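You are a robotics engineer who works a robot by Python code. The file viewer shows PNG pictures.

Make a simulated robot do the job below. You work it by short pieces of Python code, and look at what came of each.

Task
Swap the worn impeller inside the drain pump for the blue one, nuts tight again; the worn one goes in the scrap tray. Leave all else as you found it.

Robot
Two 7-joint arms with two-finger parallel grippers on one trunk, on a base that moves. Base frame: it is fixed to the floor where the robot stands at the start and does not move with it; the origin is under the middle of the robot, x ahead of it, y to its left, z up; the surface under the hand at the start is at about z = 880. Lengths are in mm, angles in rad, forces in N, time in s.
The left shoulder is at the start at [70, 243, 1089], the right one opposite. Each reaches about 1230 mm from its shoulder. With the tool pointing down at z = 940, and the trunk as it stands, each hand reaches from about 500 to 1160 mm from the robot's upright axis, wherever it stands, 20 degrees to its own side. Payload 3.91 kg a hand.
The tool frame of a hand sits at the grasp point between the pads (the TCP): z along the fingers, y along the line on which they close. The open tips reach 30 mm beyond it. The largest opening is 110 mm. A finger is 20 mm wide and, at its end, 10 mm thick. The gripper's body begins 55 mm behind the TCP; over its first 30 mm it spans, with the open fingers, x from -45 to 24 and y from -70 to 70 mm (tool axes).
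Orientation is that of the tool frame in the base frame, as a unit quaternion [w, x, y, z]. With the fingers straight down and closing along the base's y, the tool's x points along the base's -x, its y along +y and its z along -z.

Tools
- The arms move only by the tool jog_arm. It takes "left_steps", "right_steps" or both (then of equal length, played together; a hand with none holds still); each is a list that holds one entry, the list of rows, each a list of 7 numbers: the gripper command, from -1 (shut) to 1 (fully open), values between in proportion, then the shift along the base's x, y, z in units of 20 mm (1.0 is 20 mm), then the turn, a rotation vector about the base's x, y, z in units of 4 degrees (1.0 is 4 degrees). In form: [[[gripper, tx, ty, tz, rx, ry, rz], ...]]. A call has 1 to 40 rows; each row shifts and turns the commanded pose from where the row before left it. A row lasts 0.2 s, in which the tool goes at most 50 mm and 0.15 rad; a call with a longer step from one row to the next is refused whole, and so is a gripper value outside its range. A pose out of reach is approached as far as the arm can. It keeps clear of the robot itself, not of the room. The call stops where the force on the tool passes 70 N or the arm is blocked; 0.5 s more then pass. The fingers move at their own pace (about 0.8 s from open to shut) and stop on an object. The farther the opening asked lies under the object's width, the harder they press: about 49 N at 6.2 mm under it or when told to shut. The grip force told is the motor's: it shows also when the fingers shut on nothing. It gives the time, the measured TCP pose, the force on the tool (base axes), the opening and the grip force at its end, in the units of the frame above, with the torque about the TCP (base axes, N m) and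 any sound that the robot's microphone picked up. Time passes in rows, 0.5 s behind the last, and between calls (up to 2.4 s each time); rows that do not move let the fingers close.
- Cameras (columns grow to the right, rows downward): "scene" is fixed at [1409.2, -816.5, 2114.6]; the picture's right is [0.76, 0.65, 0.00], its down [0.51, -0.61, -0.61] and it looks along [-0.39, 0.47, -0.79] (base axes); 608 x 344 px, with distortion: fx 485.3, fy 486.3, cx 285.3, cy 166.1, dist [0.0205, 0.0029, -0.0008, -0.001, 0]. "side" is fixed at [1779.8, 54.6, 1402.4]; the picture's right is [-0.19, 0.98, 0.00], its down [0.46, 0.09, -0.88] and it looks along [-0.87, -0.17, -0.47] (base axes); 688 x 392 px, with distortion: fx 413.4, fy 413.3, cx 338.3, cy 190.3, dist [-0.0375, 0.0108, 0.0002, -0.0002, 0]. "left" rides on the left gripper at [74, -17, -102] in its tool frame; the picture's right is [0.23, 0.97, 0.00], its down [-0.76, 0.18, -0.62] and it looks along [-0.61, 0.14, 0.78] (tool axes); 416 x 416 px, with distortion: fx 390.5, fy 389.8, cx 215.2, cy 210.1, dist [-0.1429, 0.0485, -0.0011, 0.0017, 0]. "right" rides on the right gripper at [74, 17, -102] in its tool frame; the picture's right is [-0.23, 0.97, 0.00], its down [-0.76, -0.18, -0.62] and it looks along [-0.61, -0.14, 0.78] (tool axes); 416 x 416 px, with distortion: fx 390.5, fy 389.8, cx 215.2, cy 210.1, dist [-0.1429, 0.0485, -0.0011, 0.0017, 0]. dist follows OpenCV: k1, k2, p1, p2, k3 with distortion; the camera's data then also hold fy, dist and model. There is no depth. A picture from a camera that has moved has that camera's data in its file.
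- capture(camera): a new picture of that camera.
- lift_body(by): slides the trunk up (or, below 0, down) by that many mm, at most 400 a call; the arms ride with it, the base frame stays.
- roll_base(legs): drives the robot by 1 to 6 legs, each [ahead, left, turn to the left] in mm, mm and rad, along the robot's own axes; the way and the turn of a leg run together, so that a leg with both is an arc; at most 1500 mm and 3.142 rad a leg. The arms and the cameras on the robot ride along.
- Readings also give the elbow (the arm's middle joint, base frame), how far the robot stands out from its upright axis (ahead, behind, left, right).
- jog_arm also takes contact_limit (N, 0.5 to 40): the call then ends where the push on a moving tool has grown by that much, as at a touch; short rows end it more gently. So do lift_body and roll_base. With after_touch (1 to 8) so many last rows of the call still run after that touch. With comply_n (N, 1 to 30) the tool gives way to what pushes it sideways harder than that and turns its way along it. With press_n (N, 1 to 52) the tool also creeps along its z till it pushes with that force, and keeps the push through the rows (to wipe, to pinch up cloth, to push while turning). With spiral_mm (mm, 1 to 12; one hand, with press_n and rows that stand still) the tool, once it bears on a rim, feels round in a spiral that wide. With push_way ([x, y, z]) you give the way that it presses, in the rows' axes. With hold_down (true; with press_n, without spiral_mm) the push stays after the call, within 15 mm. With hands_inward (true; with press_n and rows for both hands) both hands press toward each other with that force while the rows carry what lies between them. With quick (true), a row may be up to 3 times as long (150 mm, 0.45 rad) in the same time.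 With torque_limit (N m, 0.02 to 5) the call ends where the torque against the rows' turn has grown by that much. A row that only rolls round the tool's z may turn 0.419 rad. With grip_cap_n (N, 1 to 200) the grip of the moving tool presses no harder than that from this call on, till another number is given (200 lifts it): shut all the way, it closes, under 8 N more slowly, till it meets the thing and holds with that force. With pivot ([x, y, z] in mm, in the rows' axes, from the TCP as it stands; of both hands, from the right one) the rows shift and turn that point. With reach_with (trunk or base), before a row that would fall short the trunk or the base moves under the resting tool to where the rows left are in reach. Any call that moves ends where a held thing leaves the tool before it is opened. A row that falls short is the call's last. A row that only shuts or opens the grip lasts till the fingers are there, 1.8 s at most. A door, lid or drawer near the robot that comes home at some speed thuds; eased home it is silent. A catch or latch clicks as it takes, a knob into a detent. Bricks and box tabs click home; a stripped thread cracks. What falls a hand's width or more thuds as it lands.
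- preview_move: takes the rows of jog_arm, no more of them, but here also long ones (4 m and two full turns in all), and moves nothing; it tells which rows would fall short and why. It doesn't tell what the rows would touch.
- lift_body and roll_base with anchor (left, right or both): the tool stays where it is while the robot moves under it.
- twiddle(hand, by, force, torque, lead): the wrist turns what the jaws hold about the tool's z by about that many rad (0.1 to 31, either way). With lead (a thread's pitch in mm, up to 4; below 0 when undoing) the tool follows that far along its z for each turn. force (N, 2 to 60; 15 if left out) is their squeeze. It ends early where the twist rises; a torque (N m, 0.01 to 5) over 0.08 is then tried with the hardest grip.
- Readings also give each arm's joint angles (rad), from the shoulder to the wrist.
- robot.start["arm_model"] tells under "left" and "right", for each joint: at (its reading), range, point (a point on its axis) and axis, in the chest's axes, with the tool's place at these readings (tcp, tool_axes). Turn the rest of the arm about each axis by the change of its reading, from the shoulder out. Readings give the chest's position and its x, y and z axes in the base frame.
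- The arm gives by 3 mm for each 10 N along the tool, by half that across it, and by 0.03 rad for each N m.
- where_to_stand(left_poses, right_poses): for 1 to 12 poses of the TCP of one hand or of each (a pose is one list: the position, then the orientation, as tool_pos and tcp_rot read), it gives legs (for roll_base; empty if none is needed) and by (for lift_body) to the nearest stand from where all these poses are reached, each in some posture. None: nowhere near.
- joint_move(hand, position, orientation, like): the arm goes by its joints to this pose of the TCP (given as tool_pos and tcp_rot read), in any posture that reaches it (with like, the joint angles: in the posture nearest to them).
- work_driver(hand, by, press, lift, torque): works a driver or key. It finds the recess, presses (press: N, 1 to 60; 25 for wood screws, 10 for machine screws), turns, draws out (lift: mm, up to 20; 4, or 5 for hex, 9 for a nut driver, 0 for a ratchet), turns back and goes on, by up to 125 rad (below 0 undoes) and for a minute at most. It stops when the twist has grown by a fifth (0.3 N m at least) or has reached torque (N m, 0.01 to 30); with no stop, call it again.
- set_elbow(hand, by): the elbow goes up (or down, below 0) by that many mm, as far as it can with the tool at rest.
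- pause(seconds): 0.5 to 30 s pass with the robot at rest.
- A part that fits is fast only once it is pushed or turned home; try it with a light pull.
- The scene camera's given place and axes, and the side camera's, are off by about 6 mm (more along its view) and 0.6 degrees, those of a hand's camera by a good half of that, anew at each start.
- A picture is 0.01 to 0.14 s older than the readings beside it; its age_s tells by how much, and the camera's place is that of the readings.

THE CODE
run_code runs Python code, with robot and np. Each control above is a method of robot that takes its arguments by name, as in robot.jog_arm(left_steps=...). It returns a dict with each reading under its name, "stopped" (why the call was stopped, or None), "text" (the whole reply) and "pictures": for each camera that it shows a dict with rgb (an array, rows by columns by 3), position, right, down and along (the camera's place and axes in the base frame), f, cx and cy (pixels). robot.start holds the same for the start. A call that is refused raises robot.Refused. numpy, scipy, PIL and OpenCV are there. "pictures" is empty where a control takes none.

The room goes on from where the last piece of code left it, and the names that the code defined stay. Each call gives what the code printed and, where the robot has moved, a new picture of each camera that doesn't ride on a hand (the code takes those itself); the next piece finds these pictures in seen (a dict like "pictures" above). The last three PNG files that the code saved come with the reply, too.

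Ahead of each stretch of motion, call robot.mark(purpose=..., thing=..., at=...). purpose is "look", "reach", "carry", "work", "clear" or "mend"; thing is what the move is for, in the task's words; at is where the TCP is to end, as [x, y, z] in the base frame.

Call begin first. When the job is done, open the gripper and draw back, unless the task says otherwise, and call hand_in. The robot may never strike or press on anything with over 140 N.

Request:
begin()

```text
The code runs in /workdir/runs/start0.
time_s: 0.0
left_tool_pos: [630.0, 116.1, 1145.4]
left_tcp_rot: [0.0, 0.0, 1.0, 0.002]
left_force: [-0.1, -0.6, -0.4]
left_moment: [-0.02, 0.01, 0.0]
left_gripper_width: 109.9
left_finger_force: 0.0
left_joint angles: [1.599, 0.672, -1.082, 2.018, -1.323, 2.011, -1.735]
left_elbow: [514.3, 555.6, 1117.1]
right_tool_pos: [555.4, -321.4, 1145.2]
right_tcp_rot: [-0.001, 0.0, 1.0, 0.002]
right_force: [-0.5, 1.0, -0.4]
right_moment: [-0.01, -0.04, 0.0]
right_gripper_width: 109.9
right_finger_force: 0.1
right_joint angles: [-0.202, 2.278, 0.466, 2.19, 2.244, -1.321, 0.777]
right_elbow: [176.8, -641.7, 1440.6]
trunk travel left (down, up): [-534.0, 406.0]
robot x, y, heading: [1.4, -0.0, -0.004]
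stands out: [683.0, 270.0, 645.0, 744.0]
chest position: [8.4, -0.7, 1088.6]
chest axes: [[1.0, 0.0, -0.0078], [0.0, 1.0, 0.0011], [0.0078, -0.0011, 1.0]]
at 0 s; pictures: scene, side
```

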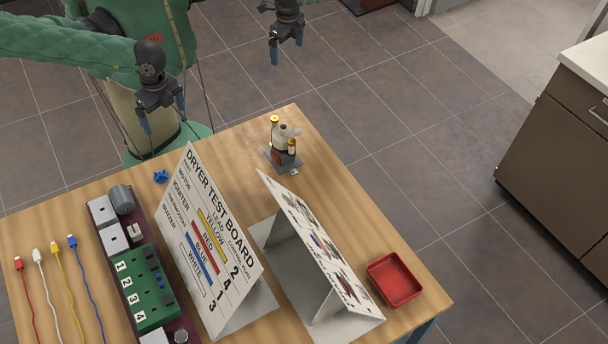

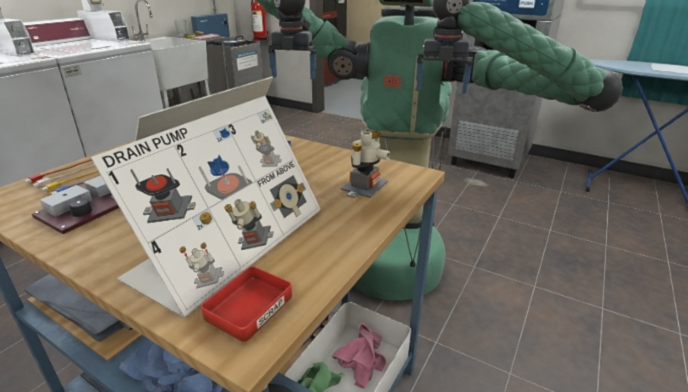

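```python
from PIL import Image
import cv2
def save(p,name,box=None,s=1):
    im=Image.fromarray(np.asarray(p['rgb']).astype(np.uint8))
    if box: im=im.crop(box)
    im=im.resize((int(im.width*s),int(im.height*s)),Image.BICUBIC)
    im.save(name)
P={}
for c in ['scene','side','left','right']:
    r=robot.capture(camera=c); P[c]=r['pictures'][c]
    print(c,{k:v for k,v in P[c].items() if k!='rgb'})
save(P['side'],'a.png',(85,85,335,325),4.5)
save(P['left'],'b.png',None,2)
save(P['right'],'c.png',None,2)
print(robot.start.keys()); print(robot.start['arm_model'])
```

```text
scene {'position': array([1409.2, -816.5, 2114.6]), 'right': array([0.7641, 0.6451, 0.    ]), 'down': array([ 0.5115, -0.606 , -0.6092]), 'along': array([-0.393 ,  0.4655, -0.793 ]), 'f': 485.3, 'cx': 285.3, 'cy': 166.1, 'fy': 486.3, 'dist': array([ 0.0205,  0.0029, -0.0008, -0.001 ,  0.    ]), 'model': 'radial', 'age_s': 0.043}
side {'position': array([1779.8,   54.6, 1402.4]), 'right': array([-0.191 ,  0.9816,  0.    ]), 'down': array([ 0.458 ,  0.0891, -0.8845]), 'along': array([-0.8682, -0.1689, -0.4665]), 'f': 413.4, 'cx': 338.3, 'cy': 190.3, 'fy': 413.3, 'dist': array([-0.0375,  0.0108,  0.0002, -0.0002,  0.    ]), 'model': 'radial', 'age_s': 0.03}
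left {'position': array([ 556.6,   99.3, 1246.3]), 'right': array([-0.2268,  0.974 ,  0.0018]), 'down': array([0.7627, 0.1765, 0.6222]), 'along': array([ 0.6057,  0.1425, -0.7829]), 'f': 390.5, 'cx': 215.2, 'cy': 210.1, 'fy': 389.8, 'dist': array([-0.1429,  0.0485, -0.0011,  0.0017,  0.    ]), 'model': 'radial', 'age_s': 0.039}
right {'position': array([ 482.6, -304.2, 1249.2]), 'right': array([0.2271, 0.9738, 0.0014]), 'down': array([ 0.7628, -0.1788,  0.6214]), 'along': array([ 0.6054, -0.14  , -0.7834]), 'f': 390.5, 'cx': 215.2, 'cy': 210.1, 'fy': 389.8, 'dist': array([-0.1429,  0.0485, -0.0011,  0.0017,  0.    ]), 'model': 'radial', 'age_s': 0.032}
dict_keys(['stopped', 'text', 'time_s', 'left_tool_pos', 'left_tcp_rot', 'left_force', 'left_moment', 'left_gripper_width', 'left_finger_force', 'left_joint angles', 'left_elbow', 'right_tool_pos', 'right_tcp_rot', 'right_force', 'right_moment', 'right_gripper_width', 'right_finger_force', 'right_joint angles', 'right_elbow', 'trunk travel left (down, up)', 'robot x, y, heading', 'stands out', 'chest position', 'chest axes', 'pictures', 'arm_model'])
{'left': {'at': [1.5982, 0.67213, -1.08263, 2.0183, -1.32244, 2.01079, -1.73486], 'range': [[-1.15192, 2.96706], [-0.40143, 2.56563], [-2.56563, 2.56563], [0.03491, 2.51327], [-2.86234, 2.86234], [-2.00713, 2.00713], [-3.00197, 3.00197]], 'point': [[61.5, 157.1, 1.0], [61.5, 243.7, 0.9], [188.4, 344.8, 5.3], [504.2, 554.9, 33.6], [561.6, 422.1, 110.9], [609.9, 119.3, 256.5], [610.7, 119.2, 201.5]], 'axis': [[0.0, -1.0, 0.0011], [-0.0352, 0.0011, 0.9994], [-0.782, -0.6227, -0.0269], [0.3229, -0.3679, -0.872], [-0.1422, 0.892, -0.429], [0.9863, 0.1641, 0.0142], [-0.0146, 0.001, 0.9999]], 'slides': [False, False, False, False, False, False, False], 'tcp': [612.7, 119.1, 66.6], 'tool_axes':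 [[-0.9999, -0.0007, -0.0146], [-0.0007, 1.0, -0.0011], [0.0146, -0.001, -0.9999]]}, 'right': {'at': [-0.20193, 2.278, 0.4667, 2.19126, 2.24397, -1.32034, 0.77737], 'range': [[-1.15192, 2.96706], [-0.40143, 2.56563], [-2.56563, 2.56563], [0.03491, 2.51327], [-2.86234, 2.86234], [-2.00713, 2.00713], [-3.00197, 3.00197]], 'point': [[61.5, -154.6, 1.4], [61.5, -241.3, 1.5], [81.8, -364.5, 105.1], [164.3, -641.1, 352.8], [299.2, -549.2, 337.5], [534.7, -318.5, 256.5], [535.5, -318.6, 201.5]], 'axis': [[0.0, -1.0, 0.0011], [-0.9812, 0.0002, 0.193], [0.1254, -0.7594, 0.6384], [-0.3105, 0.5811, 0.7523], [0.6938, 0.6795, -0.2386], [0.7017, -0.7124, 0.0111], [0.0146, -0.0013, -0.9999]], 'slides': [False, False, False, False, False, False, False], 'tcp': [537.5, -318.8, 66.5], 'tool_axes': [[-0.9999, -0.0004, -0.0146], [-0.0004, 1.0, -0.0013], [0.0146, -0.0013, -0.9999]]}}
at 0 s; pictures: a.png, b.png, c.png
```

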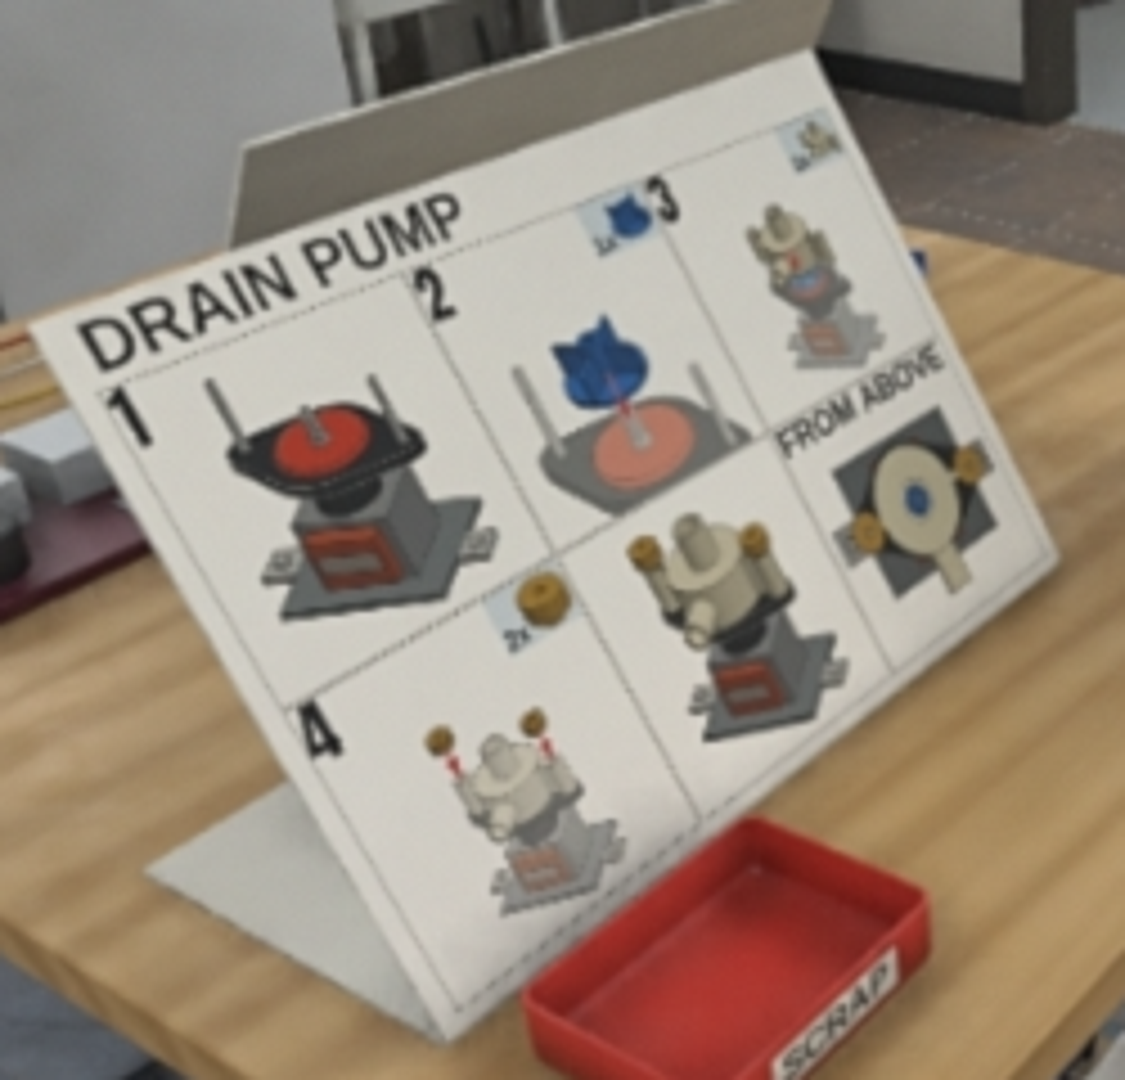

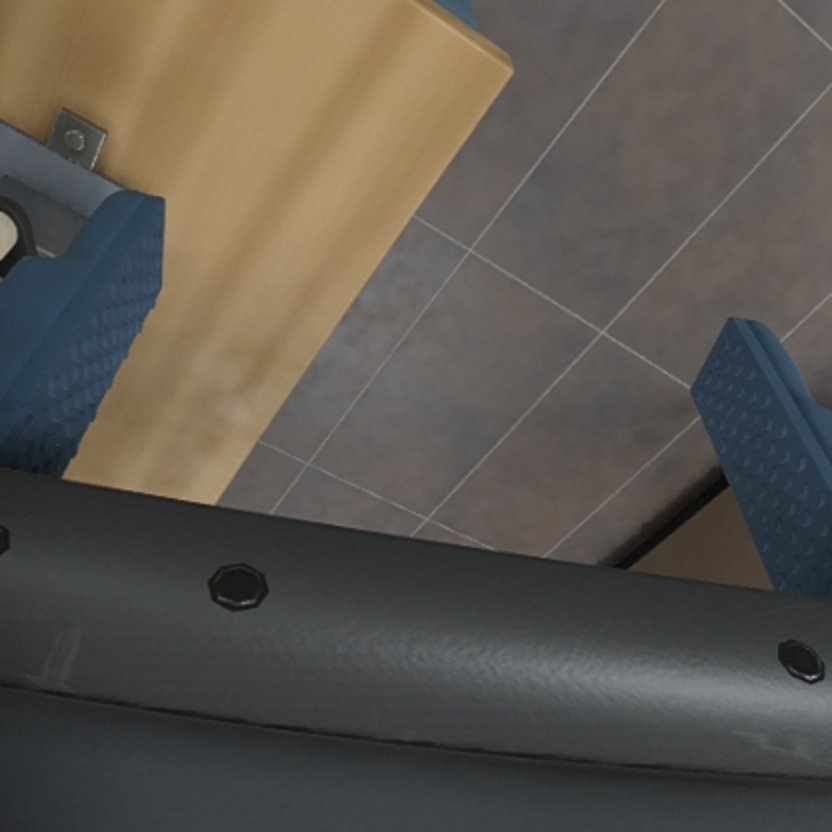

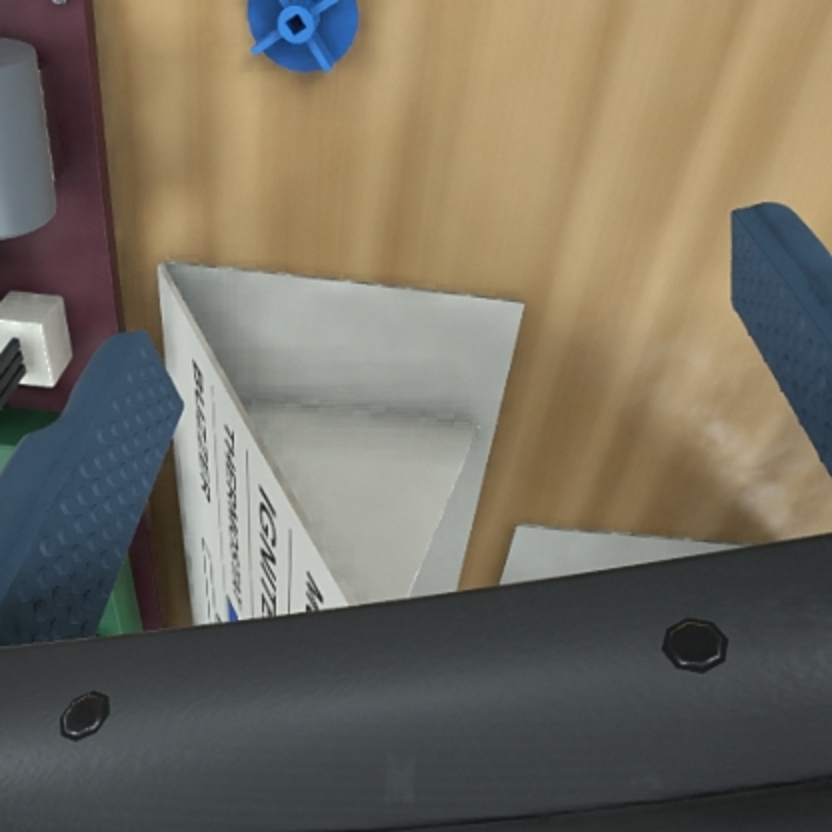

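```python
from scipy.spatial.transform import Rotation as Rot
def Kof(p): return np.array([[p['f'],0,p['cx']],[0,p.get('fy',p['f']),p['cy']],[0,0,1.]])
def Rof(p): return np.array([p['right'],p['down'],p['along']]).T
def ray(p,u,v):
    x=cv2.undistortPointsIter(np.array([[[u,v]]],float),Kof(p),np.array(p['dist']),None,None,(3,100,1e-9))[0,0]
    d=Rof(p)@np.array([x[0],x[1],1]); return np.array(p['position'],float),d/np.linalg.norm(d)
def onz(p,u,v,z):
    o,d=ray(p,u,v); return o+d*(z-o[2])/d[2]
def proj(p,X):
    X=np.atleast_2d(np.array(X,float)); Y=(X-p['position'])@Rof(p)
    return cv2.projectPoints(Y,np.zeros(3),np.zeros(3),Kof(p),np.array(p['dist']))[0][:,0]
def tri(obs):
    A=np.zeros((3,3));b=np.zeros(3)
    for p,u,v in obs:
        o,d=ray(p,u,v);M=np.eye(3)-np.outer(d,d);A+=M;b+=M@o
    X=np.linalg.solve(A,b)
    return X,[np.round(proj(p,X)[0]-[u,v],1) for p,u,v in obs]
from PIL import ImageDraw
def grid(p,name,box,s,step=10,marks=None):
    im=Image.fromarray(np.asarray(p['rgb']).astype(np.uint8)).crop(box)
    im=im.resize((int(im.width*s),int(im.height*s)),Image.BICUBIC)
    d=ImageDraw.Draw(im)
    for u in range((box[0]//step+1)*step,box[2],step):
        x=(u-box[0]+.5)*s; d.line([(x,0),(x,8)],fill=(255,255,0)); d.text((x+2,8),str(u),fill=(255,255,0))
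    for v in range((box[1]//step+1)*step,box[3],step):
        y=(v-box[1]+.5)*s; d.line([(0,y),(8,y)],fill=(255,255,0)); d.text((10,y-5),str(v),fill=(255,255,0))
    if marks is not None:
        for u,v in marks:
            x=(u-box[0]+.5)*s;y=(v-box[1]+.5)*s
            d.ellipse([x-1.5,y-1.5,x+1.5,y+1.5],fill=(255,0,255))
    im.save(name)
np.set_printoptions(suppress=True,precision=3,linewidth=160)
grid(P['scene'],'a.png',(240,95,330,185),10)
grid(P['side'],'b.png',(325,115,415,205),10)
grid(P['right'],'c.png',(110,0,190,50),12)
```

```text
at 0 s; pictures: a.png, b.png, c.png
```

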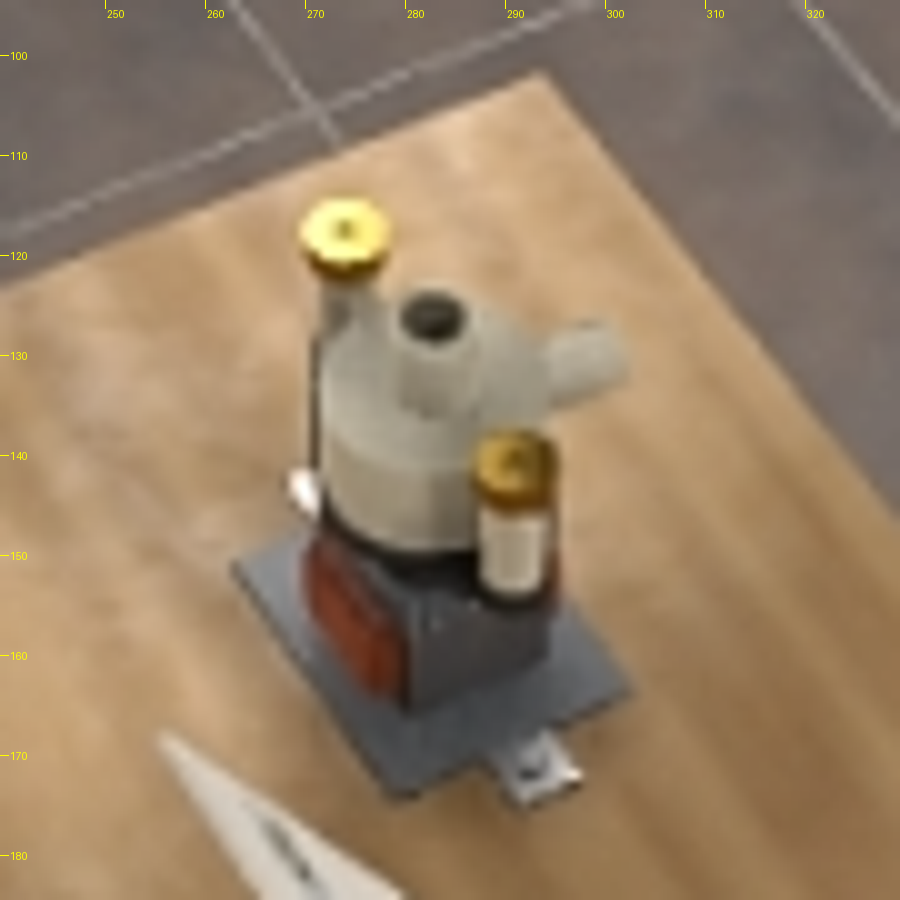

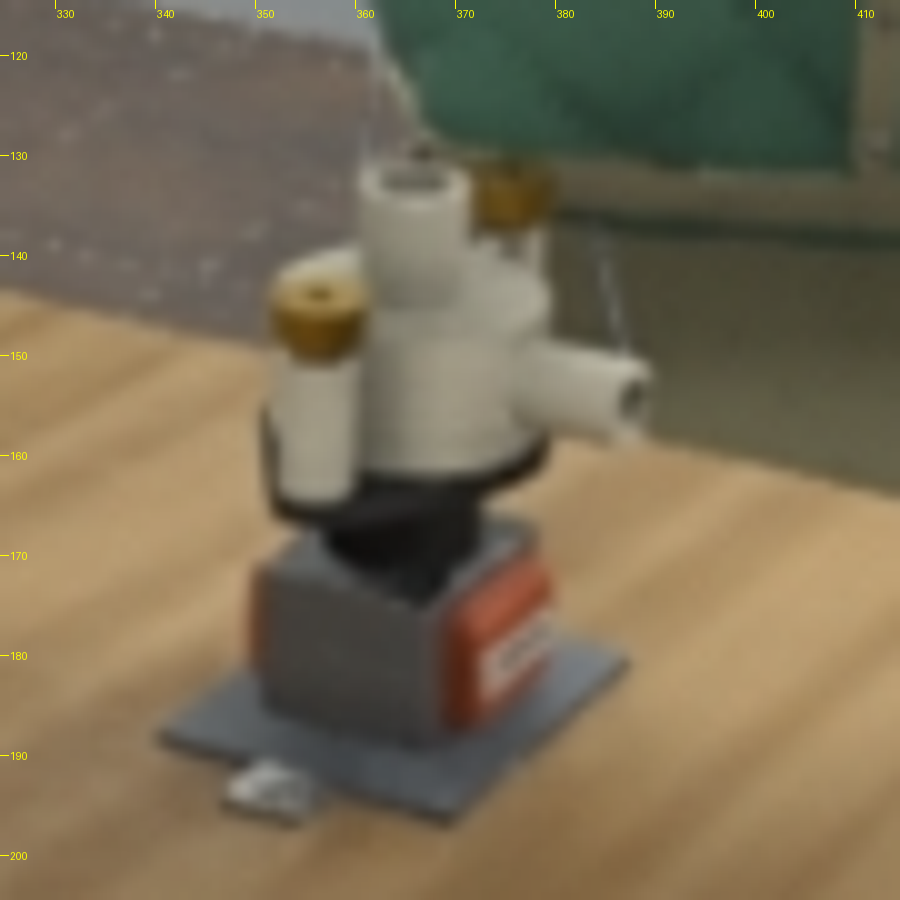

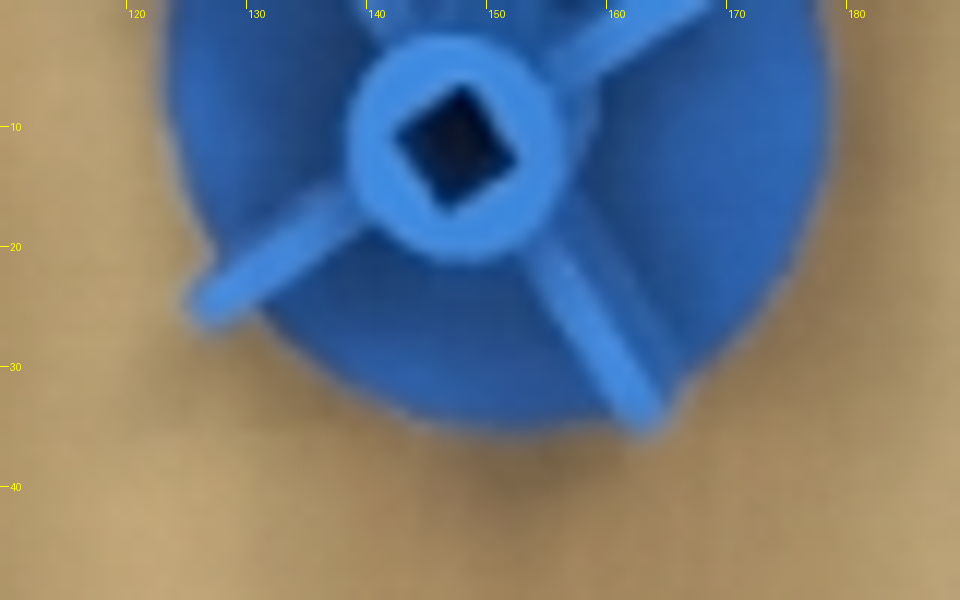

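```python
S,D,L,R=P['scene'],P['side'],P['left'],P['right']
print('nutA',tri([(S,274,117.5),(D,375.5,132)]))
print('nutB',tri([(S,291,140.5),(D,356.4,143.8)]))
print('inlet',tri([(S,283,126.2),(D,366,132.5)]))
print('tab',tri([(S,293.3,171),(D,351.5,193.3)]))
print('corner',tri([(S,293.7,101.7),(D,446,172),(L,256,34)]))
print('corner',tri([(S,293.7,101.7),(L,256,34)]))
print('tab L',onz(L,37.5,70,884))
print('plate',tri([(S,303,163.3),(D,369.5,196.3)]),tri([(S,279.3,174.3),(D,340,188)]))
print('blue',onz(R,151,8,882),onz(R,147.5,11.7,900),onz(S,160.5,176,890), tri([(R,147.5,11.7),(S,160,174)]))
print(np.linalg.norm(onz(R,123,7,883)-onz(R,179,9,883)))
print('card',tri([(S,256,168),(D,265,95)]),tri([(S,189,141),(D,272,77)]))
for n,(u,v) in dict(a=(367,267),b=(394,252),c=(423,290),d=(394,308)).items(): print(n,onz(S,u,v,910))
grid(P['scene'],'a.png',(130,80,470,344),3.2,20)
grid(P['side'],'b.png',(180,150,460,392),4,20)
```

```text
nutA (array([ 717.247,  -50.437, 1019.311]), [array([ 0.1, -0.4]), array([-0.4,  0.3])])
nutB (array([ 816.687,  -87.921, 1020.073]), [array([ 0.1, -0.7]), array([-0.6,  0.5])])
inlet (array([ 770.593,  -70.158, 1034.988]), [array([ 0.1, -0.6]), array([-0.5,  0.5])])
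tab (array([832.88 , -94.558, 887.893]), [array([ 0. , -0.1]), array([-0.1,  0.1])])
corner (array([632.743, 154.593, 878.586]), [array([ 0.9, -0.8]), array([-0.8,  0.4]), array([-0.8, -2.2])])
corner (array([632.985, 153.785, 876.887]), [array([ 0.8, -0.3]), array([-1.9, -2.6])])
tab L [708.473 -39.394 884.   ]
plate (array([834.494, -47.305, 883.957]), [array([ 0.1, -0.4]), array([-0.4,  0.3])]) (array([ 805.869, -131.037,  885.666]), [array([ 0. , -0.4]), array([-0.3,  0.2])])
blue [ 533.316 -373.381  882.   ] [ 532.928 -373.751  900.   ] [ 529.365 -379.201  890.   ] (array([ 531.342, -376.286,  900.092]), [array([-3.4, -1.1]), array([ 1. , -0.2])])
49.15856240320643
card (array([ 875.829, -298.091, 1148.366]), [array([ 0.1, -1.2]), array([-1. ,  0.9])]) (array([ 683.163, -346.588, 1147.424]), [array([ 0.1, -0.6]), array([-0.4,  0.3])])
a [1201.725 -228.973  910.   ]
b [1233.093 -143.769  910.   ]
c [1350.218 -188.624  910.   ]
d [1318.527 -278.74   910.   ]
at 0 s; pictures: a.png, b.png
```

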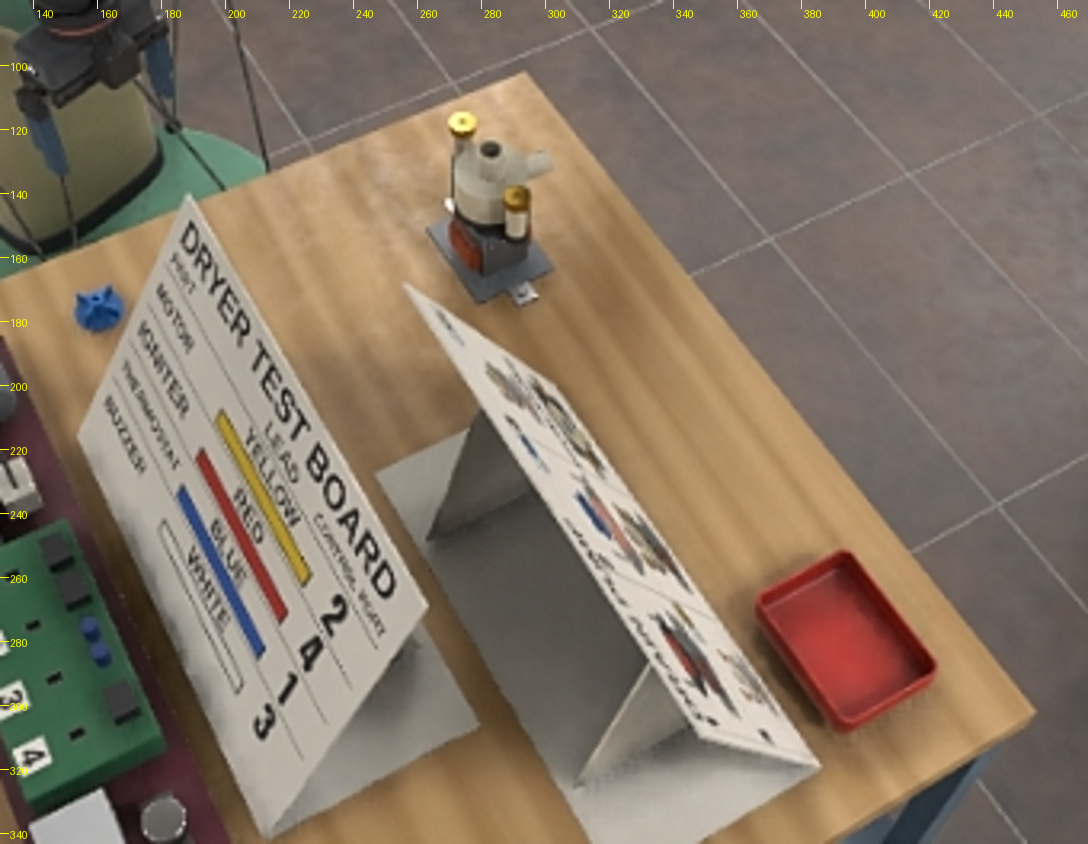

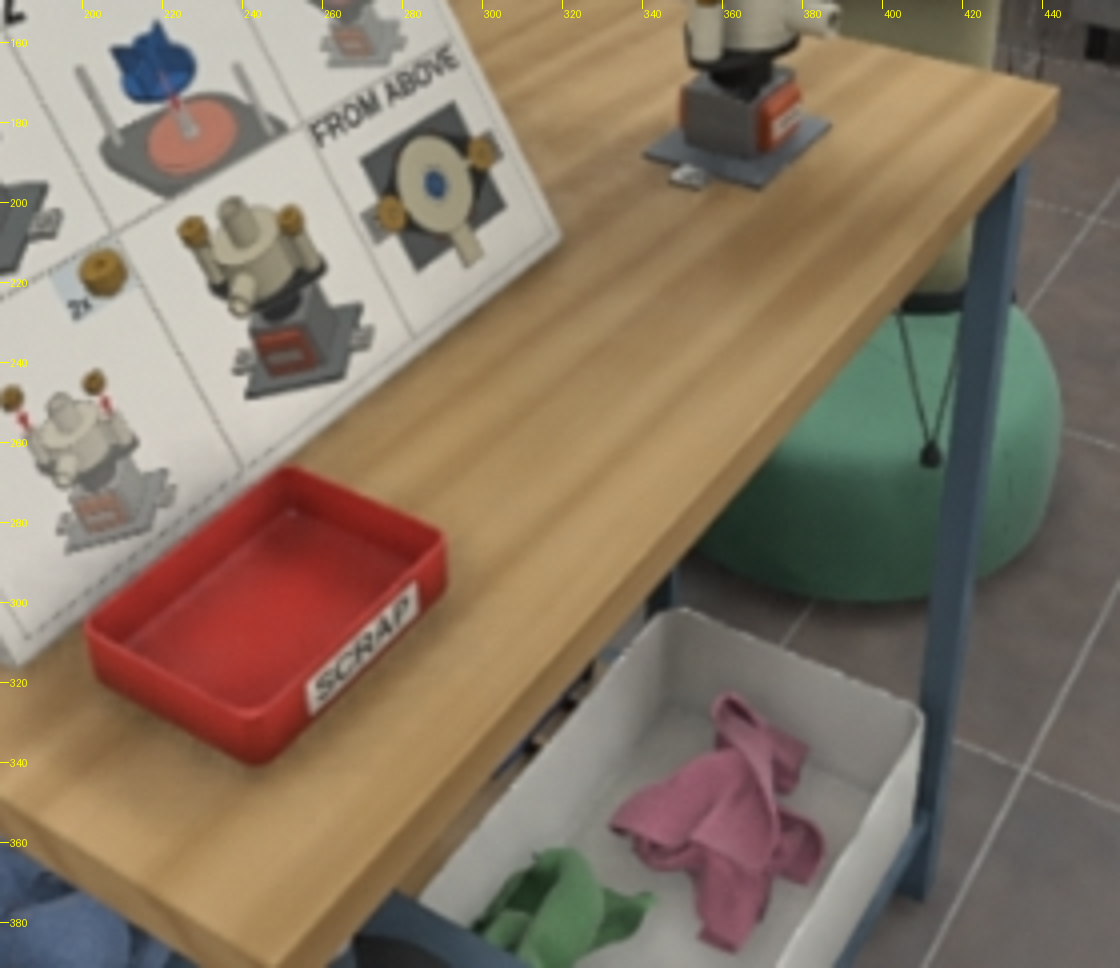

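```python
R0=np.diag([-1.,1,-1])
def Rz(deg): return Rot.from_euler('z',deg,degrees=True).as_matrix()
def Rdown(deg): return Rz(deg)@R0
def q_of(M):
    q=Rot.from_matrix(M).as_quat(); return [float(q[3]),float(q[0]),float(q[1]),float(q[2])]
def M_of(q): return Rot.from_quat([q[1],q[2],q[3],q[0]]).as_matrix()
def pose(p,deg): return [float(x) for x in p]+q_of(Rdown(deg))
for n,o in dict(a=[(S,366,267.5),(D,251,266)],b=[(S,394,251),(D,292,284)],c=[(S,422.5,288),(D,244,329)],d=[(S,394,308),(D,200,306)],cardtop=[(S,348.5,310),(D,91.5,156.5)],cardbot=[(S,386,319),(D,184,316)],cardbot2=[(S,303,199),(D,320,209)],corner=[(S,453.5,302),(D,248,392)]).items(): print(n,tri(o))
print('card1 far top',onz(S,263.5,269,1147))
lp=[pose([717,-50,1040],-20),pose([817,-88,1040],-20),pose([717,-50,1120],-20),pose([1260,-200,925],-20),pose([800,40,915],-20)]
rp=[pose([532,-375,915],0),pose([768,-69,1000],0),pose([768,-69,1100],0)]
print(robot.where_to_stand(left_poses=lp,right_poses=rp))
print(robot.where_to_stand(left_poses=lp))
print(robot.where_to_stand(left_poses=lp+[pose([532,-375,915],-45)]))
```

```text
a (array([1198.541, -229.285,  908.538]), [array([-0.1, -0.9]), array([-1. ,  0.8])])
b (array([1230.02 , -138.188,  906.903]), [array([-0.1, -0.5]), array([-0.6,  0.5])])
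c (array([1345.701, -181.949,  905.838]), [array([-0.1, -0.3]), array([-0.3,  0.3])])
d (array([1315.842, -275.018,  906.822]), [array([-0.3, -1.3]), array([-1.6,  1.3])])
cardtop (array([1266.381, -446.881, 1146.105]), [array([-0.2, -0.7]), array([-0.8,  0.5])])
cardbot (array([1316.965, -305.083,  882.709]), [array([0.1, 0.2]), array([ 0.3, -0.3])])
cardbot2 (array([ 923.02 , -157.448,  885.901]), [array([-0. ,  0.3]), array([ 0.3, -0.3])])
corner (array([1426.99 , -146.03 ,  872.186]), [array([-0., -0.]), array([ 0., -0.])])
card1 far top [1074.269 -492.776 1147.   ]
{'stopped': None, 'text': 'legs: [[225.0, -75.0, 0.0], [0.0, 0.0, -0.524]]\nby: -200.0', 'legs': [[225.0, -75.0, 0.0], [0.0, 0.0, -0.524]], 'by': -200.0, 'pictures': {}}
{'stopped': None, 'text': 'legs: [[225.0, -75.0, 0.0], [0.0, 0.0, -0.262]]\nby: 0.0', 'legs': [[225.0, -75.0, 0.0], [0.0, 0.0, -0.262]], 'by': 0.0, 'pictures': {}}
{'stopped': None, 'text': 'legs: [[225.0, -75.0, 0.0], [0.0, 0.0, -0.262]]\nby: 0.0', 'legs': [[225.0, -75.0, 0.0], [0.0, 0.0, -0.262]], 'by': 0.0, 'pictures': {}}
at 0 s; pictures: scene, side
```

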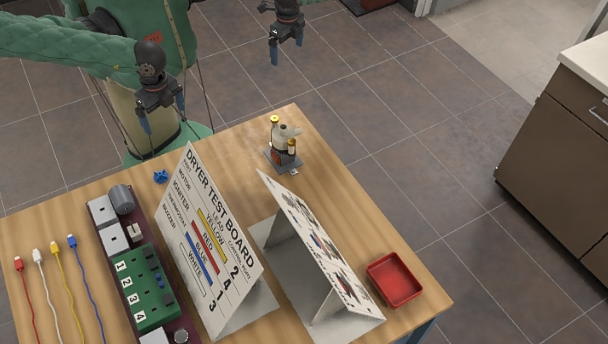

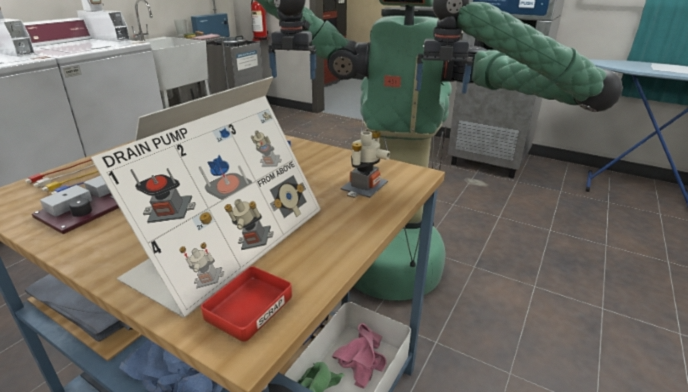

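```python
AM=robot.start['arm_model']
def fk(h,q,cp=None,cR=None):
    m=AM[h];Rr=np.eye(3);t=np.zeros(3);pts=[]
    for i in range(7):
        p=np.array(m['point'][i]);a=np.array(m['axis'][i]);a=a/np.linalg.norm(a)
        pts.append(Rr@p+t)
        Ri=Rot.from_rotvec(a*(q[i]-m['at'][i])).as_matrix()
        t=Rr@(p-Ri@p)+t;Rr=Rr@Ri
    pts.append(Rr@np.array(m['tcp'])+t);pts=np.array(pts);T=Rr@np.array(m['tool_axes']).T
    if cp is not None: pts=pts@cR.T+cp;T=cR@T
    return pts,T
st=robot.start
cp0=np.array(st['chest position']);cR0=np.array(st['chest axes']).T
for h in ['left','right']:
    print(fk(h,st[h+'_joint angles'],cp0,cR0))
def rows_to(p0,M0,p1,M1,n,g):
    d=(np.array(p1,float)-p0)/n/20; rv=np.degrees(Rot.from_matrix(M1@M0.T).as_rotvec())/4/n
    return [[float(g)]+[float(x) for x in d]+[float(x) for x in rv] for _ in range(n)]
pl=np.array(st['left_tool_pos']);pr=np.array(st['right_tool_pos'])
rows=rows_to(pl,R0,[717,-50,1040],Rdown(-20),5,1)+rows_to(np.array([717,-50,1040]),Rdown(-20),[1250,-190,940],Rdown(-20),20,1)
print(robot.preview_move(left_steps=[rows])['text'])
rows=rows_to(pr,R0,[532,-375,915],Rdown(0),5,1)+rows_to(np.array([532,-375,915]),R0,[560,-200,1050],Rdown(0),5,1)+rows_to(np.array([560,-200,1050]),R0,[768,-69,1000],Rdown(0),5,1)
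print(robot.preview_move(right_steps=[rows])['text'])
```

```text
(array([[  69.908,  156.399, 1089.293],
       [  69.907,  242.999, 1089.288],
       [ 196.852,  344.078, 1092.912],
       [ 512.871,  554.114, 1119.254],
       [ 570.807,  421.281, 1196.1  ],
       [ 620.122,  118.411, 1341.221],
       [ 620.578,  118.355, 1286.215],
       [ 621.734,  118.364, 1151.301]]), array([[-1.   , -0.001,  0.008],
       [-0.001,  1.   , -0.   ],
       [-0.008, -0.   , -1.   ]]))
(array([[  69.911, -155.302, 1089.35 ],
       [  69.912, -242.002, 1089.355],
       [  91.027, -365.316, 1192.66 ],
       [ 175.484, -642.203, 1439.386],
       [ 310.395, -550.47 , 1423.179],
       [ 545.596, -319.985, 1340.694],
       [ 545.948, -320.034, 1285.687],
       [ 546.846, -320.107, 1150.671]]), array([[-1.   ,  0.001,  0.006],
       [ 0.001,  1.   , -0.   ],
       [-0.006, -0.   , -1.   ]]))
left hand would fall short: row 18, 19, 20, 21, 22, 23, 24, 25 (row 18: joint 7 at its end (1 is at the shoulder); short by 24.0 mm and 0.0 rad; no clear posture reaches the last pose from here; it does with the base 450.0 mm ahead and 0.0 to the left; with reach_with the robot looks for a place from which the rows are in reach)
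right hand would fall short: row 15 (row 15: joint 1, 2 at its end (1 is at the shoulder); short by 19.0 mm and 0.0 rad; another posture of the arm reaches the last pose; with reach_with the robot looks for a place from which the rows are in reach)
at 0 s; pictures: scene, side
```

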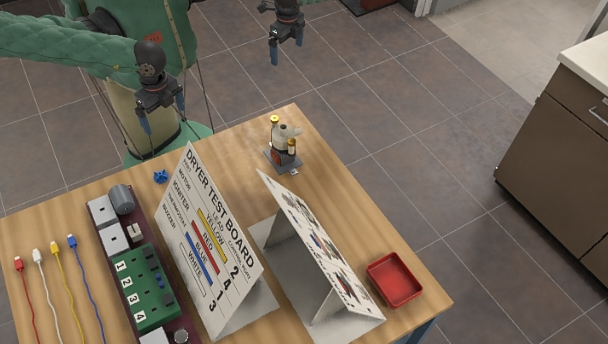

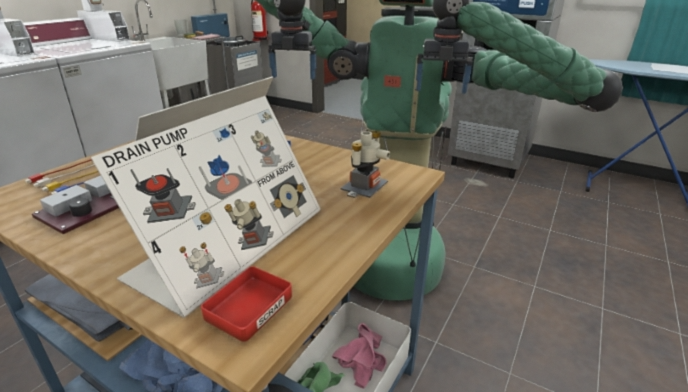

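```python
def jac(h,q,cp,cR):
    m=AM[h];Rr=np.eye(3);t=np.zeros(3);pts=[];ax=[]
    for i in range(7):
        p=np.array(m['point'][i]);a=np.array(m['axis'][i]);a=a/np.linalg.norm(a)
        pts.append(Rr@p+t);ax.append(Rr@a)
        Ri=cv2.Rodrigues(a*(q[i]-m['at'][i]))[0]
        t=Rr@(p-Ri@p)+t;Rr=Rr@Ri
    e=Rr@np.array(m['tcp'])+t;pts=np.array(pts);ax=np.array(ax)
    J=np.vstack([cR@np.cross(ax,e-pts).T/500,cR@ax.T])
    return cR@e+cp,cR@Rr@np.array(m['tool_axes']).T,J
def ik(h,p,M,cp,cR,q0,it=150):
    q=np.array(q0,float);rg=np.array(AM[h]['range'])
    for k in range(it):
        e,T,J=jac(h,q,cp,cR)
        er=np.r_[(np.array(p)-e)/500,cv2.Rodrigues(M@T.T)[0].ravel()]
        Jp=J.T@np.linalg.inv(J@J.T+1e-3*np.eye(6))
        g=np.exp(-(q-rg[:,0])*4)-np.exp(-(rg[:,1]-q)*4)
        dq=Jp@er+(0.3*(np.eye(7)-Jp@J)@g if k<it-8 else 0)
        dq*=min(1,0.2/np.abs(dq).max());q=np.clip(q+dq,rg[:,0],rg[:,1])
    return q,np.linalg.norm(er[:3])*500,np.minimum(q-rg[:,0],rg[:,1]-q)
def tilt(az,deg): return Rot.from_rotvec(Rz(az)@np.array([0,-1,0.])*np.radians(deg)).as_matrix()
T_=dict(nutA=([717,-50,1040],Rdown(70)),overA=([717,-50,1110],Rdown(70)),nutB=([817,-88,1040],Rdown(70)),tab=([760,50,915],Rdown(70)),tab2=([850,10,950],Rdown(70)),blue=([532,-375,915],Rdown(30)),blueup=([532,-375,1000],Rdown(30)),tray=([1250,-197,925],Rdown(70)),trayT=([1250,-197,925],tilt(-20,15)@Rdown(70)))
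for bx,by,hd,dz in [(130,-50,-20,0),(130,-50,-20,150),(130,-50,-20,250),(160,-60,-20,100),(110,-40,-30,150),(150,-20,-30,150)]:
    cR=Rz(hd)@cR0;cp=np.array([bx,by,dz])+Rz(hd)@cp0
    print(bx,by,hd,dz)
    for n,(p,M) in T_.items():
        q,e,mg=ik('left',p,M,cp,cR,st['left_joint angles'])
        print('  ',n,np.round(q,2),round(e,1),round(mg.min(),2),mg.argmin()+1,np.round(fk('left',q,cp,cR)[0][3]))
```

```text
130 -50 -20 0
   nutA [ 2.07  0.97 -1.82  2.28 -1.25  1.52 -0.3 ] 0.0 0.23 4 [ 706.  450. 1243.]
   overA [ 2.19  0.95 -1.81  2.23 -1.13  1.57 -0.34] 0.0 0.29 4 [ 690.  450. 1283.]
   nutB [ 2.04  0.87 -1.85  2.04 -1.27  1.51 -0.45] 0.0 0.47 4 [ 732.  405. 1248.]
   tab [ 1.78  1.2  -1.77  2.3  -1.52  1.52 -0.48] 0.0 0.21 4 [ 658.  540. 1129.]
   tab2 [ 1.86  1.07 -1.82  2.08 -1.44  1.51 -0.58] 0.0 0.43 4 [ 700.  487. 1165.]
   blue [ 1.85  0.18 -1.77  2.09 -1.4   1.31 -0.41] 0.0 0.42 4 [ 789.   36. 1228.]
   blueup [ 1.99  0.2  -1.73  2.07 -1.24  1.32 -0.47] 0.0 0.44 4 [ 767.   53. 1302.]
   tray [ 1.62  0.2  -1.72  0.41 -1.43  1.56 -1.36] 0.0 0.38 4 [ 808.   37. 1113.]
   trayT [ 1.62  0.39 -1.65  0.82 -1.61  1.32 -1.13] 0.0 0.69 6 [ 820.  142. 1111.]
130 -50 -20 150
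   nutA [ 1.76  0.98 -1.81  2.32 -1.55  1.44 -0.24] 0.0 0.19 4 [ 732.  446. 1294.]
   overA [ 1.91  0.98 -1.82  2.31 -1.4   1.47 -0.27] 0.0 0.2 4 [ 722.  449. 1343.]
   nutB [ 1.76  0.89 -1.82  2.08 -1.52  1.43 -0.4 ] 0.0 0.43 4 [ 756.  404. 1300.]
   tab [ 1.4   1.19 -1.68  2.26 -1.79  1.41 -0.47] 0.0 0.25 4 [ 664.  533. 1195.]
   tab2 [ 1.55  1.07 -1.74  2.07 -1.67  1.41 -0.56] 0.0 0.45 4 [ 710.  483. 1226.]
code6:20: RuntimeWarning: divide by zero encountered in scalar divide
  dq*=min(1,0.2/np.abs(dq).max());q=np.clip(q+dq,rg[:,0],rg[:,1])
   blue [ 1.57  0.18 -1.84  2.06 -1.7   1.33 -0.37] 0.0 0.46 4 [ 805.   26. 1227.]
   blueup [ 1.73  0.18 -1.81  2.09 -1.54  1.32 -0.38] 0.0 0.43 4 [ 801.   29. 1315.]
   tray [ 1.45  0.14 -1.58  0.28 -1.58  1.45 -1.43] 0.0 0.25 4 [ 796.    5. 1175.]
   trayT [ 1.44  0.37 -1.58  0.77 -1.72  1.2  -1.14] 0.0 0.73 4 [ 816.  130. 1173.]
130 -50 -20 250
   nutA [ 1.54  0.97 -1.79  2.3  -1.75  1.4  -0.23] 0.0 0.22 4 [ 738.  442. 1321.]
   overA [ 1.7   0.98 -1.81  2.32 -1.61  1.43 -0.24] 0.0 0.19 4 [ 735.  445. 1373.]
   nutB [ 1.57  0.89 -1.79  2.06 -1.68  1.38 -0.39] 0.0 0.45 4 [ 762.  400. 1329.]
   tab [ 1.18  1.15 -1.64  2.19 -1.95  1.33 -0.48] 0.0 0.33 4 [ 664.  523. 1239.]
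   tab2 [ 1.34  1.04 -1.69  2.01 -1.82  1.34 -0.57] 0.0 0.51 4 [ 710.  474. 1265.]
   blue [ 1.38  0.18 -1.87  1.98 -1.89  1.35 -0.4 ] 0.0 0.53 4 [ 795.   34. 1224.]
   blueup [ 1.54  0.18 -1.85  2.05 -1.73  1.34 -0.38] 0.0 0.47 4 [ 805.   27. 1311.]
   tray [ 1.35  0.04 -1.49  0.08 -1.66  1.36 -1.53] 16.0 0.04 4 [ 771.  -42. 1225.]
   trayT [ 1.33  0.31 -1.55  0.64 -1.77  1.12 -1.2 ] 0.0 0.61 4 [ 804.  101. 1216.]
160 -60 -20 100
   nutA [ 1.88  1.   -1.81  2.39 -1.44  1.46 -0.21] 0.0 0.13 4 [ 750.  447. 1278.]
   overA [ 2.02  0.99 -1.81  2.36 -1.3   1.5  -0.24] 0.0 0.15 4 [ 736.  450. 1324.]
   nutB [ 1.86  0.91 -1.83  2.15 -1.44  1.45 -0.36] 0.0 0.36 4 [ 773.  408. 1283.]
   tab [ 1.5   1.23 -1.7   2.36 -1.72  1.45 -0.44] 0.0 0.16 4 [ 679.  540. 1170.]
   tab2 [ 1.65  1.11 -1.76  2.15 -1.61  1.45 -0.53] 0.0 0.36 4 [ 726.  491. 1203.]
   blue [ 1.66  0.16 -1.82  2.13 -1.62  1.32 -0.3 ] 0.0 0.39 4 [ 831.    6. 1230.]
   blueup [ 1.83  0.16 -1.78  2.14 -1.44  1.3  -0.34] 0.0 0.37 4 [ 819.   15. 1318.]
   tray [ 1.55  0.33 -1.72  0.69 -1.46  1.45 -1.21] 0.0 0.56 6 [ 849.   97. 1171.]
   trayT [ 1.51  0.46 -1.63  0.97 -1.7   1.24 -1.04] 0.0 0.76 6 [ 849.  170. 1157.]
110 -40 -30 150
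   nutA [ 1.72  1.21 -1.76  2.37 -1.57  1.5  -0.24] 0.0 0.15 4 [ 733.  449. 1266.]
   overA [ 1.89  1.2  -1.79  2.36 -1.43  1.55 -0.25] 0.0 0.16 4 [ 728.  450. 1305.]
   nutB [ 1.73  1.11 -1.78  2.13 -1.54  1.48 -0.39] 0.0 0.38 4 [ 760.  407. 1275.]
   tab [ 1.19  1.4  -1.48  2.3  -1.81  1.41 -0.48] 0.0 0.21 4 [ 659.  532. 1196.]
   tab2 [ 1.44  1.29 -1.62  2.11 -1.7   1.43 -0.57] 0.0 0.41 4 [ 706.  484. 1212.]
   blue [ 1.57  0.36 -1.85  2.11 -1.72  1.33 -0.33] 0.0 0.41 4 [ 820.   15. 1229.]
   blueup [ 1.73  0.37 -1.83  2.14 -1.55  1.32 -0.34] 0.0 0.37 4 [ 816.   19. 1312.]
   tray [ 1.47  0.45 -1.65  0.55 -1.51  1.43 -1.3 ] 0.0 0.51 4 [ 826.   60. 1184.]
   trayT [ 1.43  0.61 -1.57  0.88 -1.73  1.2  -1.1 ] 0.0 0.8 6 [ 830.  146. 1175.]
150 -20 -30 150
   nutA [ 1.74  1.15 -1.78  2.42 -1.57  1.48 -0.13] 0.0 0.09 4 [ 790.  443. 1274.]
   overA [ 1.91  1.14 -1.79  2.42 -1.41  1.52 -0.14] 0.0 0.1 4 [ 783.  446. 1317.]
   nutB [ 1.74  1.08 -1.79  2.19 -1.54  1.47 -0.29] 0.0 0.32 4 [ 809.  410. 1281.]
   tab [ 1.22  1.37 -1.53  2.37 -1.83  1.42 -0.38] 0.0 0.14 4 [ 711.  541. 1192.]
   tab2 [ 1.45  1.27 -1.64  2.18 -1.71  1.44 -0.47] 0.0 0.33 4 [ 753.  496. 1212.]
   blue [ 1.57  0.28 -1.85  2.1  -1.71  1.33 -0.26] 0.0 0.41 4 [ 849.   -8. 1229.]
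   blueup [ 1.73  0.29 -1.82  2.13 -1.55  1.32 -0.27] 0.0 0.38 4 [ 845.   -4. 1315.]
   tray [ 1.49  0.52 -1.7   0.77 -1.5   1.4  -1.15] 0.0 0.6 6 [ 871.  120. 1195.]
   trayT [ 1.44  0.64 -1.6   1.02 -1.75  1.21 -0.98] 0.0 0.8 6 [ 870.  186. 1180.]
at 0 s; pictures: none, as the robot has not moved
```

```python
LOG=[];PIC={}
def show(r,h='left'):
    global cur
    cur=r;LOG.append(r)
    M=M_of(r[h+'_tcp_rot'])@R0.T
    print('t',r['time_s'],'pos',r[h+'_tool_pos'],'ypr',np.round(Rot.from_matrix(M).as_euler('zyx',degrees=True),2),'F',r[h+'_force'],'M',r[h+'_moment'],'w',r[h+'_gripper_width'],'gf',r[h+'_finger_force'],'stop',r['stopped'])
    print('   q',r[h+'_joint angles'])
    return r
def snap(name,cam='left'):
    r=robot.capture(camera=cam);p=dict(r['pictures'][cam])
    src=r if 'left_tool_pos' in r else cur
    p['tp']=np.array(src['left_tool_pos']);p['tR']=M_of(src['left_tcp_rot']);p['w']=src['left_gripper_width']
    PIC[name]=p;return p
cur=st
snap('s0')
robot.mark(purpose='reach',thing='drain pump',at=[745,-190,1265])
r=show(robot.lift_body(by=120))
snap('s1')
r=show(robot.roll_base(legs=[[130,-22,-0.40]]))
print(r['text'])
save(snap('s2'),'a.png',None,2)
```

```text
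t 2.0 pos [631.7, 116.8, 1263.0] ypr [-0.    0.11  0.23] F [0.1, 0.6, 0.8] M [0.0, 0.0, -0.01] w 109.9 gf 0.0 stop None
   q [1.597, 0.672, -1.084, 2.019, -1.321, 2.011, -1.733]
t 4.0 pos [750.5, -184.7, 1265.3] ypr [-23.07   0.11   0.02] F [-0.3, -0.4, 1.0] M [0.02, 0.0, 0.0] w 109.9 gf 0.2 stop None
   q [1.599, 0.674, -1.082, 2.021, -1.319, 2.012, -1.733]
time_s: 4.0
left_tool_pos: [750.5, -184.7, 1265.3]
left_tcp_rot: [-0.001, 0.2, 0.98, 0.0]
left_force: [-0.3, -0.4, 1.0]
left_moment: [0.02, 0.0, 0.0]
left_gripper_width: 109.9
left_finger_force: 0.2
left_joint angles: [1.599, 0.674, -1.082, 2.021, -1.319, 2.012, -1.733]
left_elbow: [814.7, 263.1, 1239.5]
right_tool_pos: [508.4, -557.7, 1267.5]
right_tcp_rot: [0.0, 0.2, 0.98, 0.0]
right_force: [0.2, 1.5, 0.2]
right_moment: [-0.01, -0.03, -0.03]
right_gripper_width: 109.9
right_finger_force: 0.0
right_joint angles: [-0.197, 2.279, 0.466, 2.194, 2.246, -1.321, 0.778]
right_elbow: [31.6, -706.7, 1559.8]
trunk travel left (down, up): [-654.0, 286.0]
robot x, y, heading: [124.6, -50.5, -0.404]
stands out: [681.0, 270.0, 647.0, 742.0]
chest position: [133.3, -50.1, 1207.7]
chest axes: [[0.9194, -0.3932, -0.0069], [0.3933, 0.9194, 0.0001], [0.0063, -0.0028, 1.0]]
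at 4 s; pictures: scene, side, a.png
```

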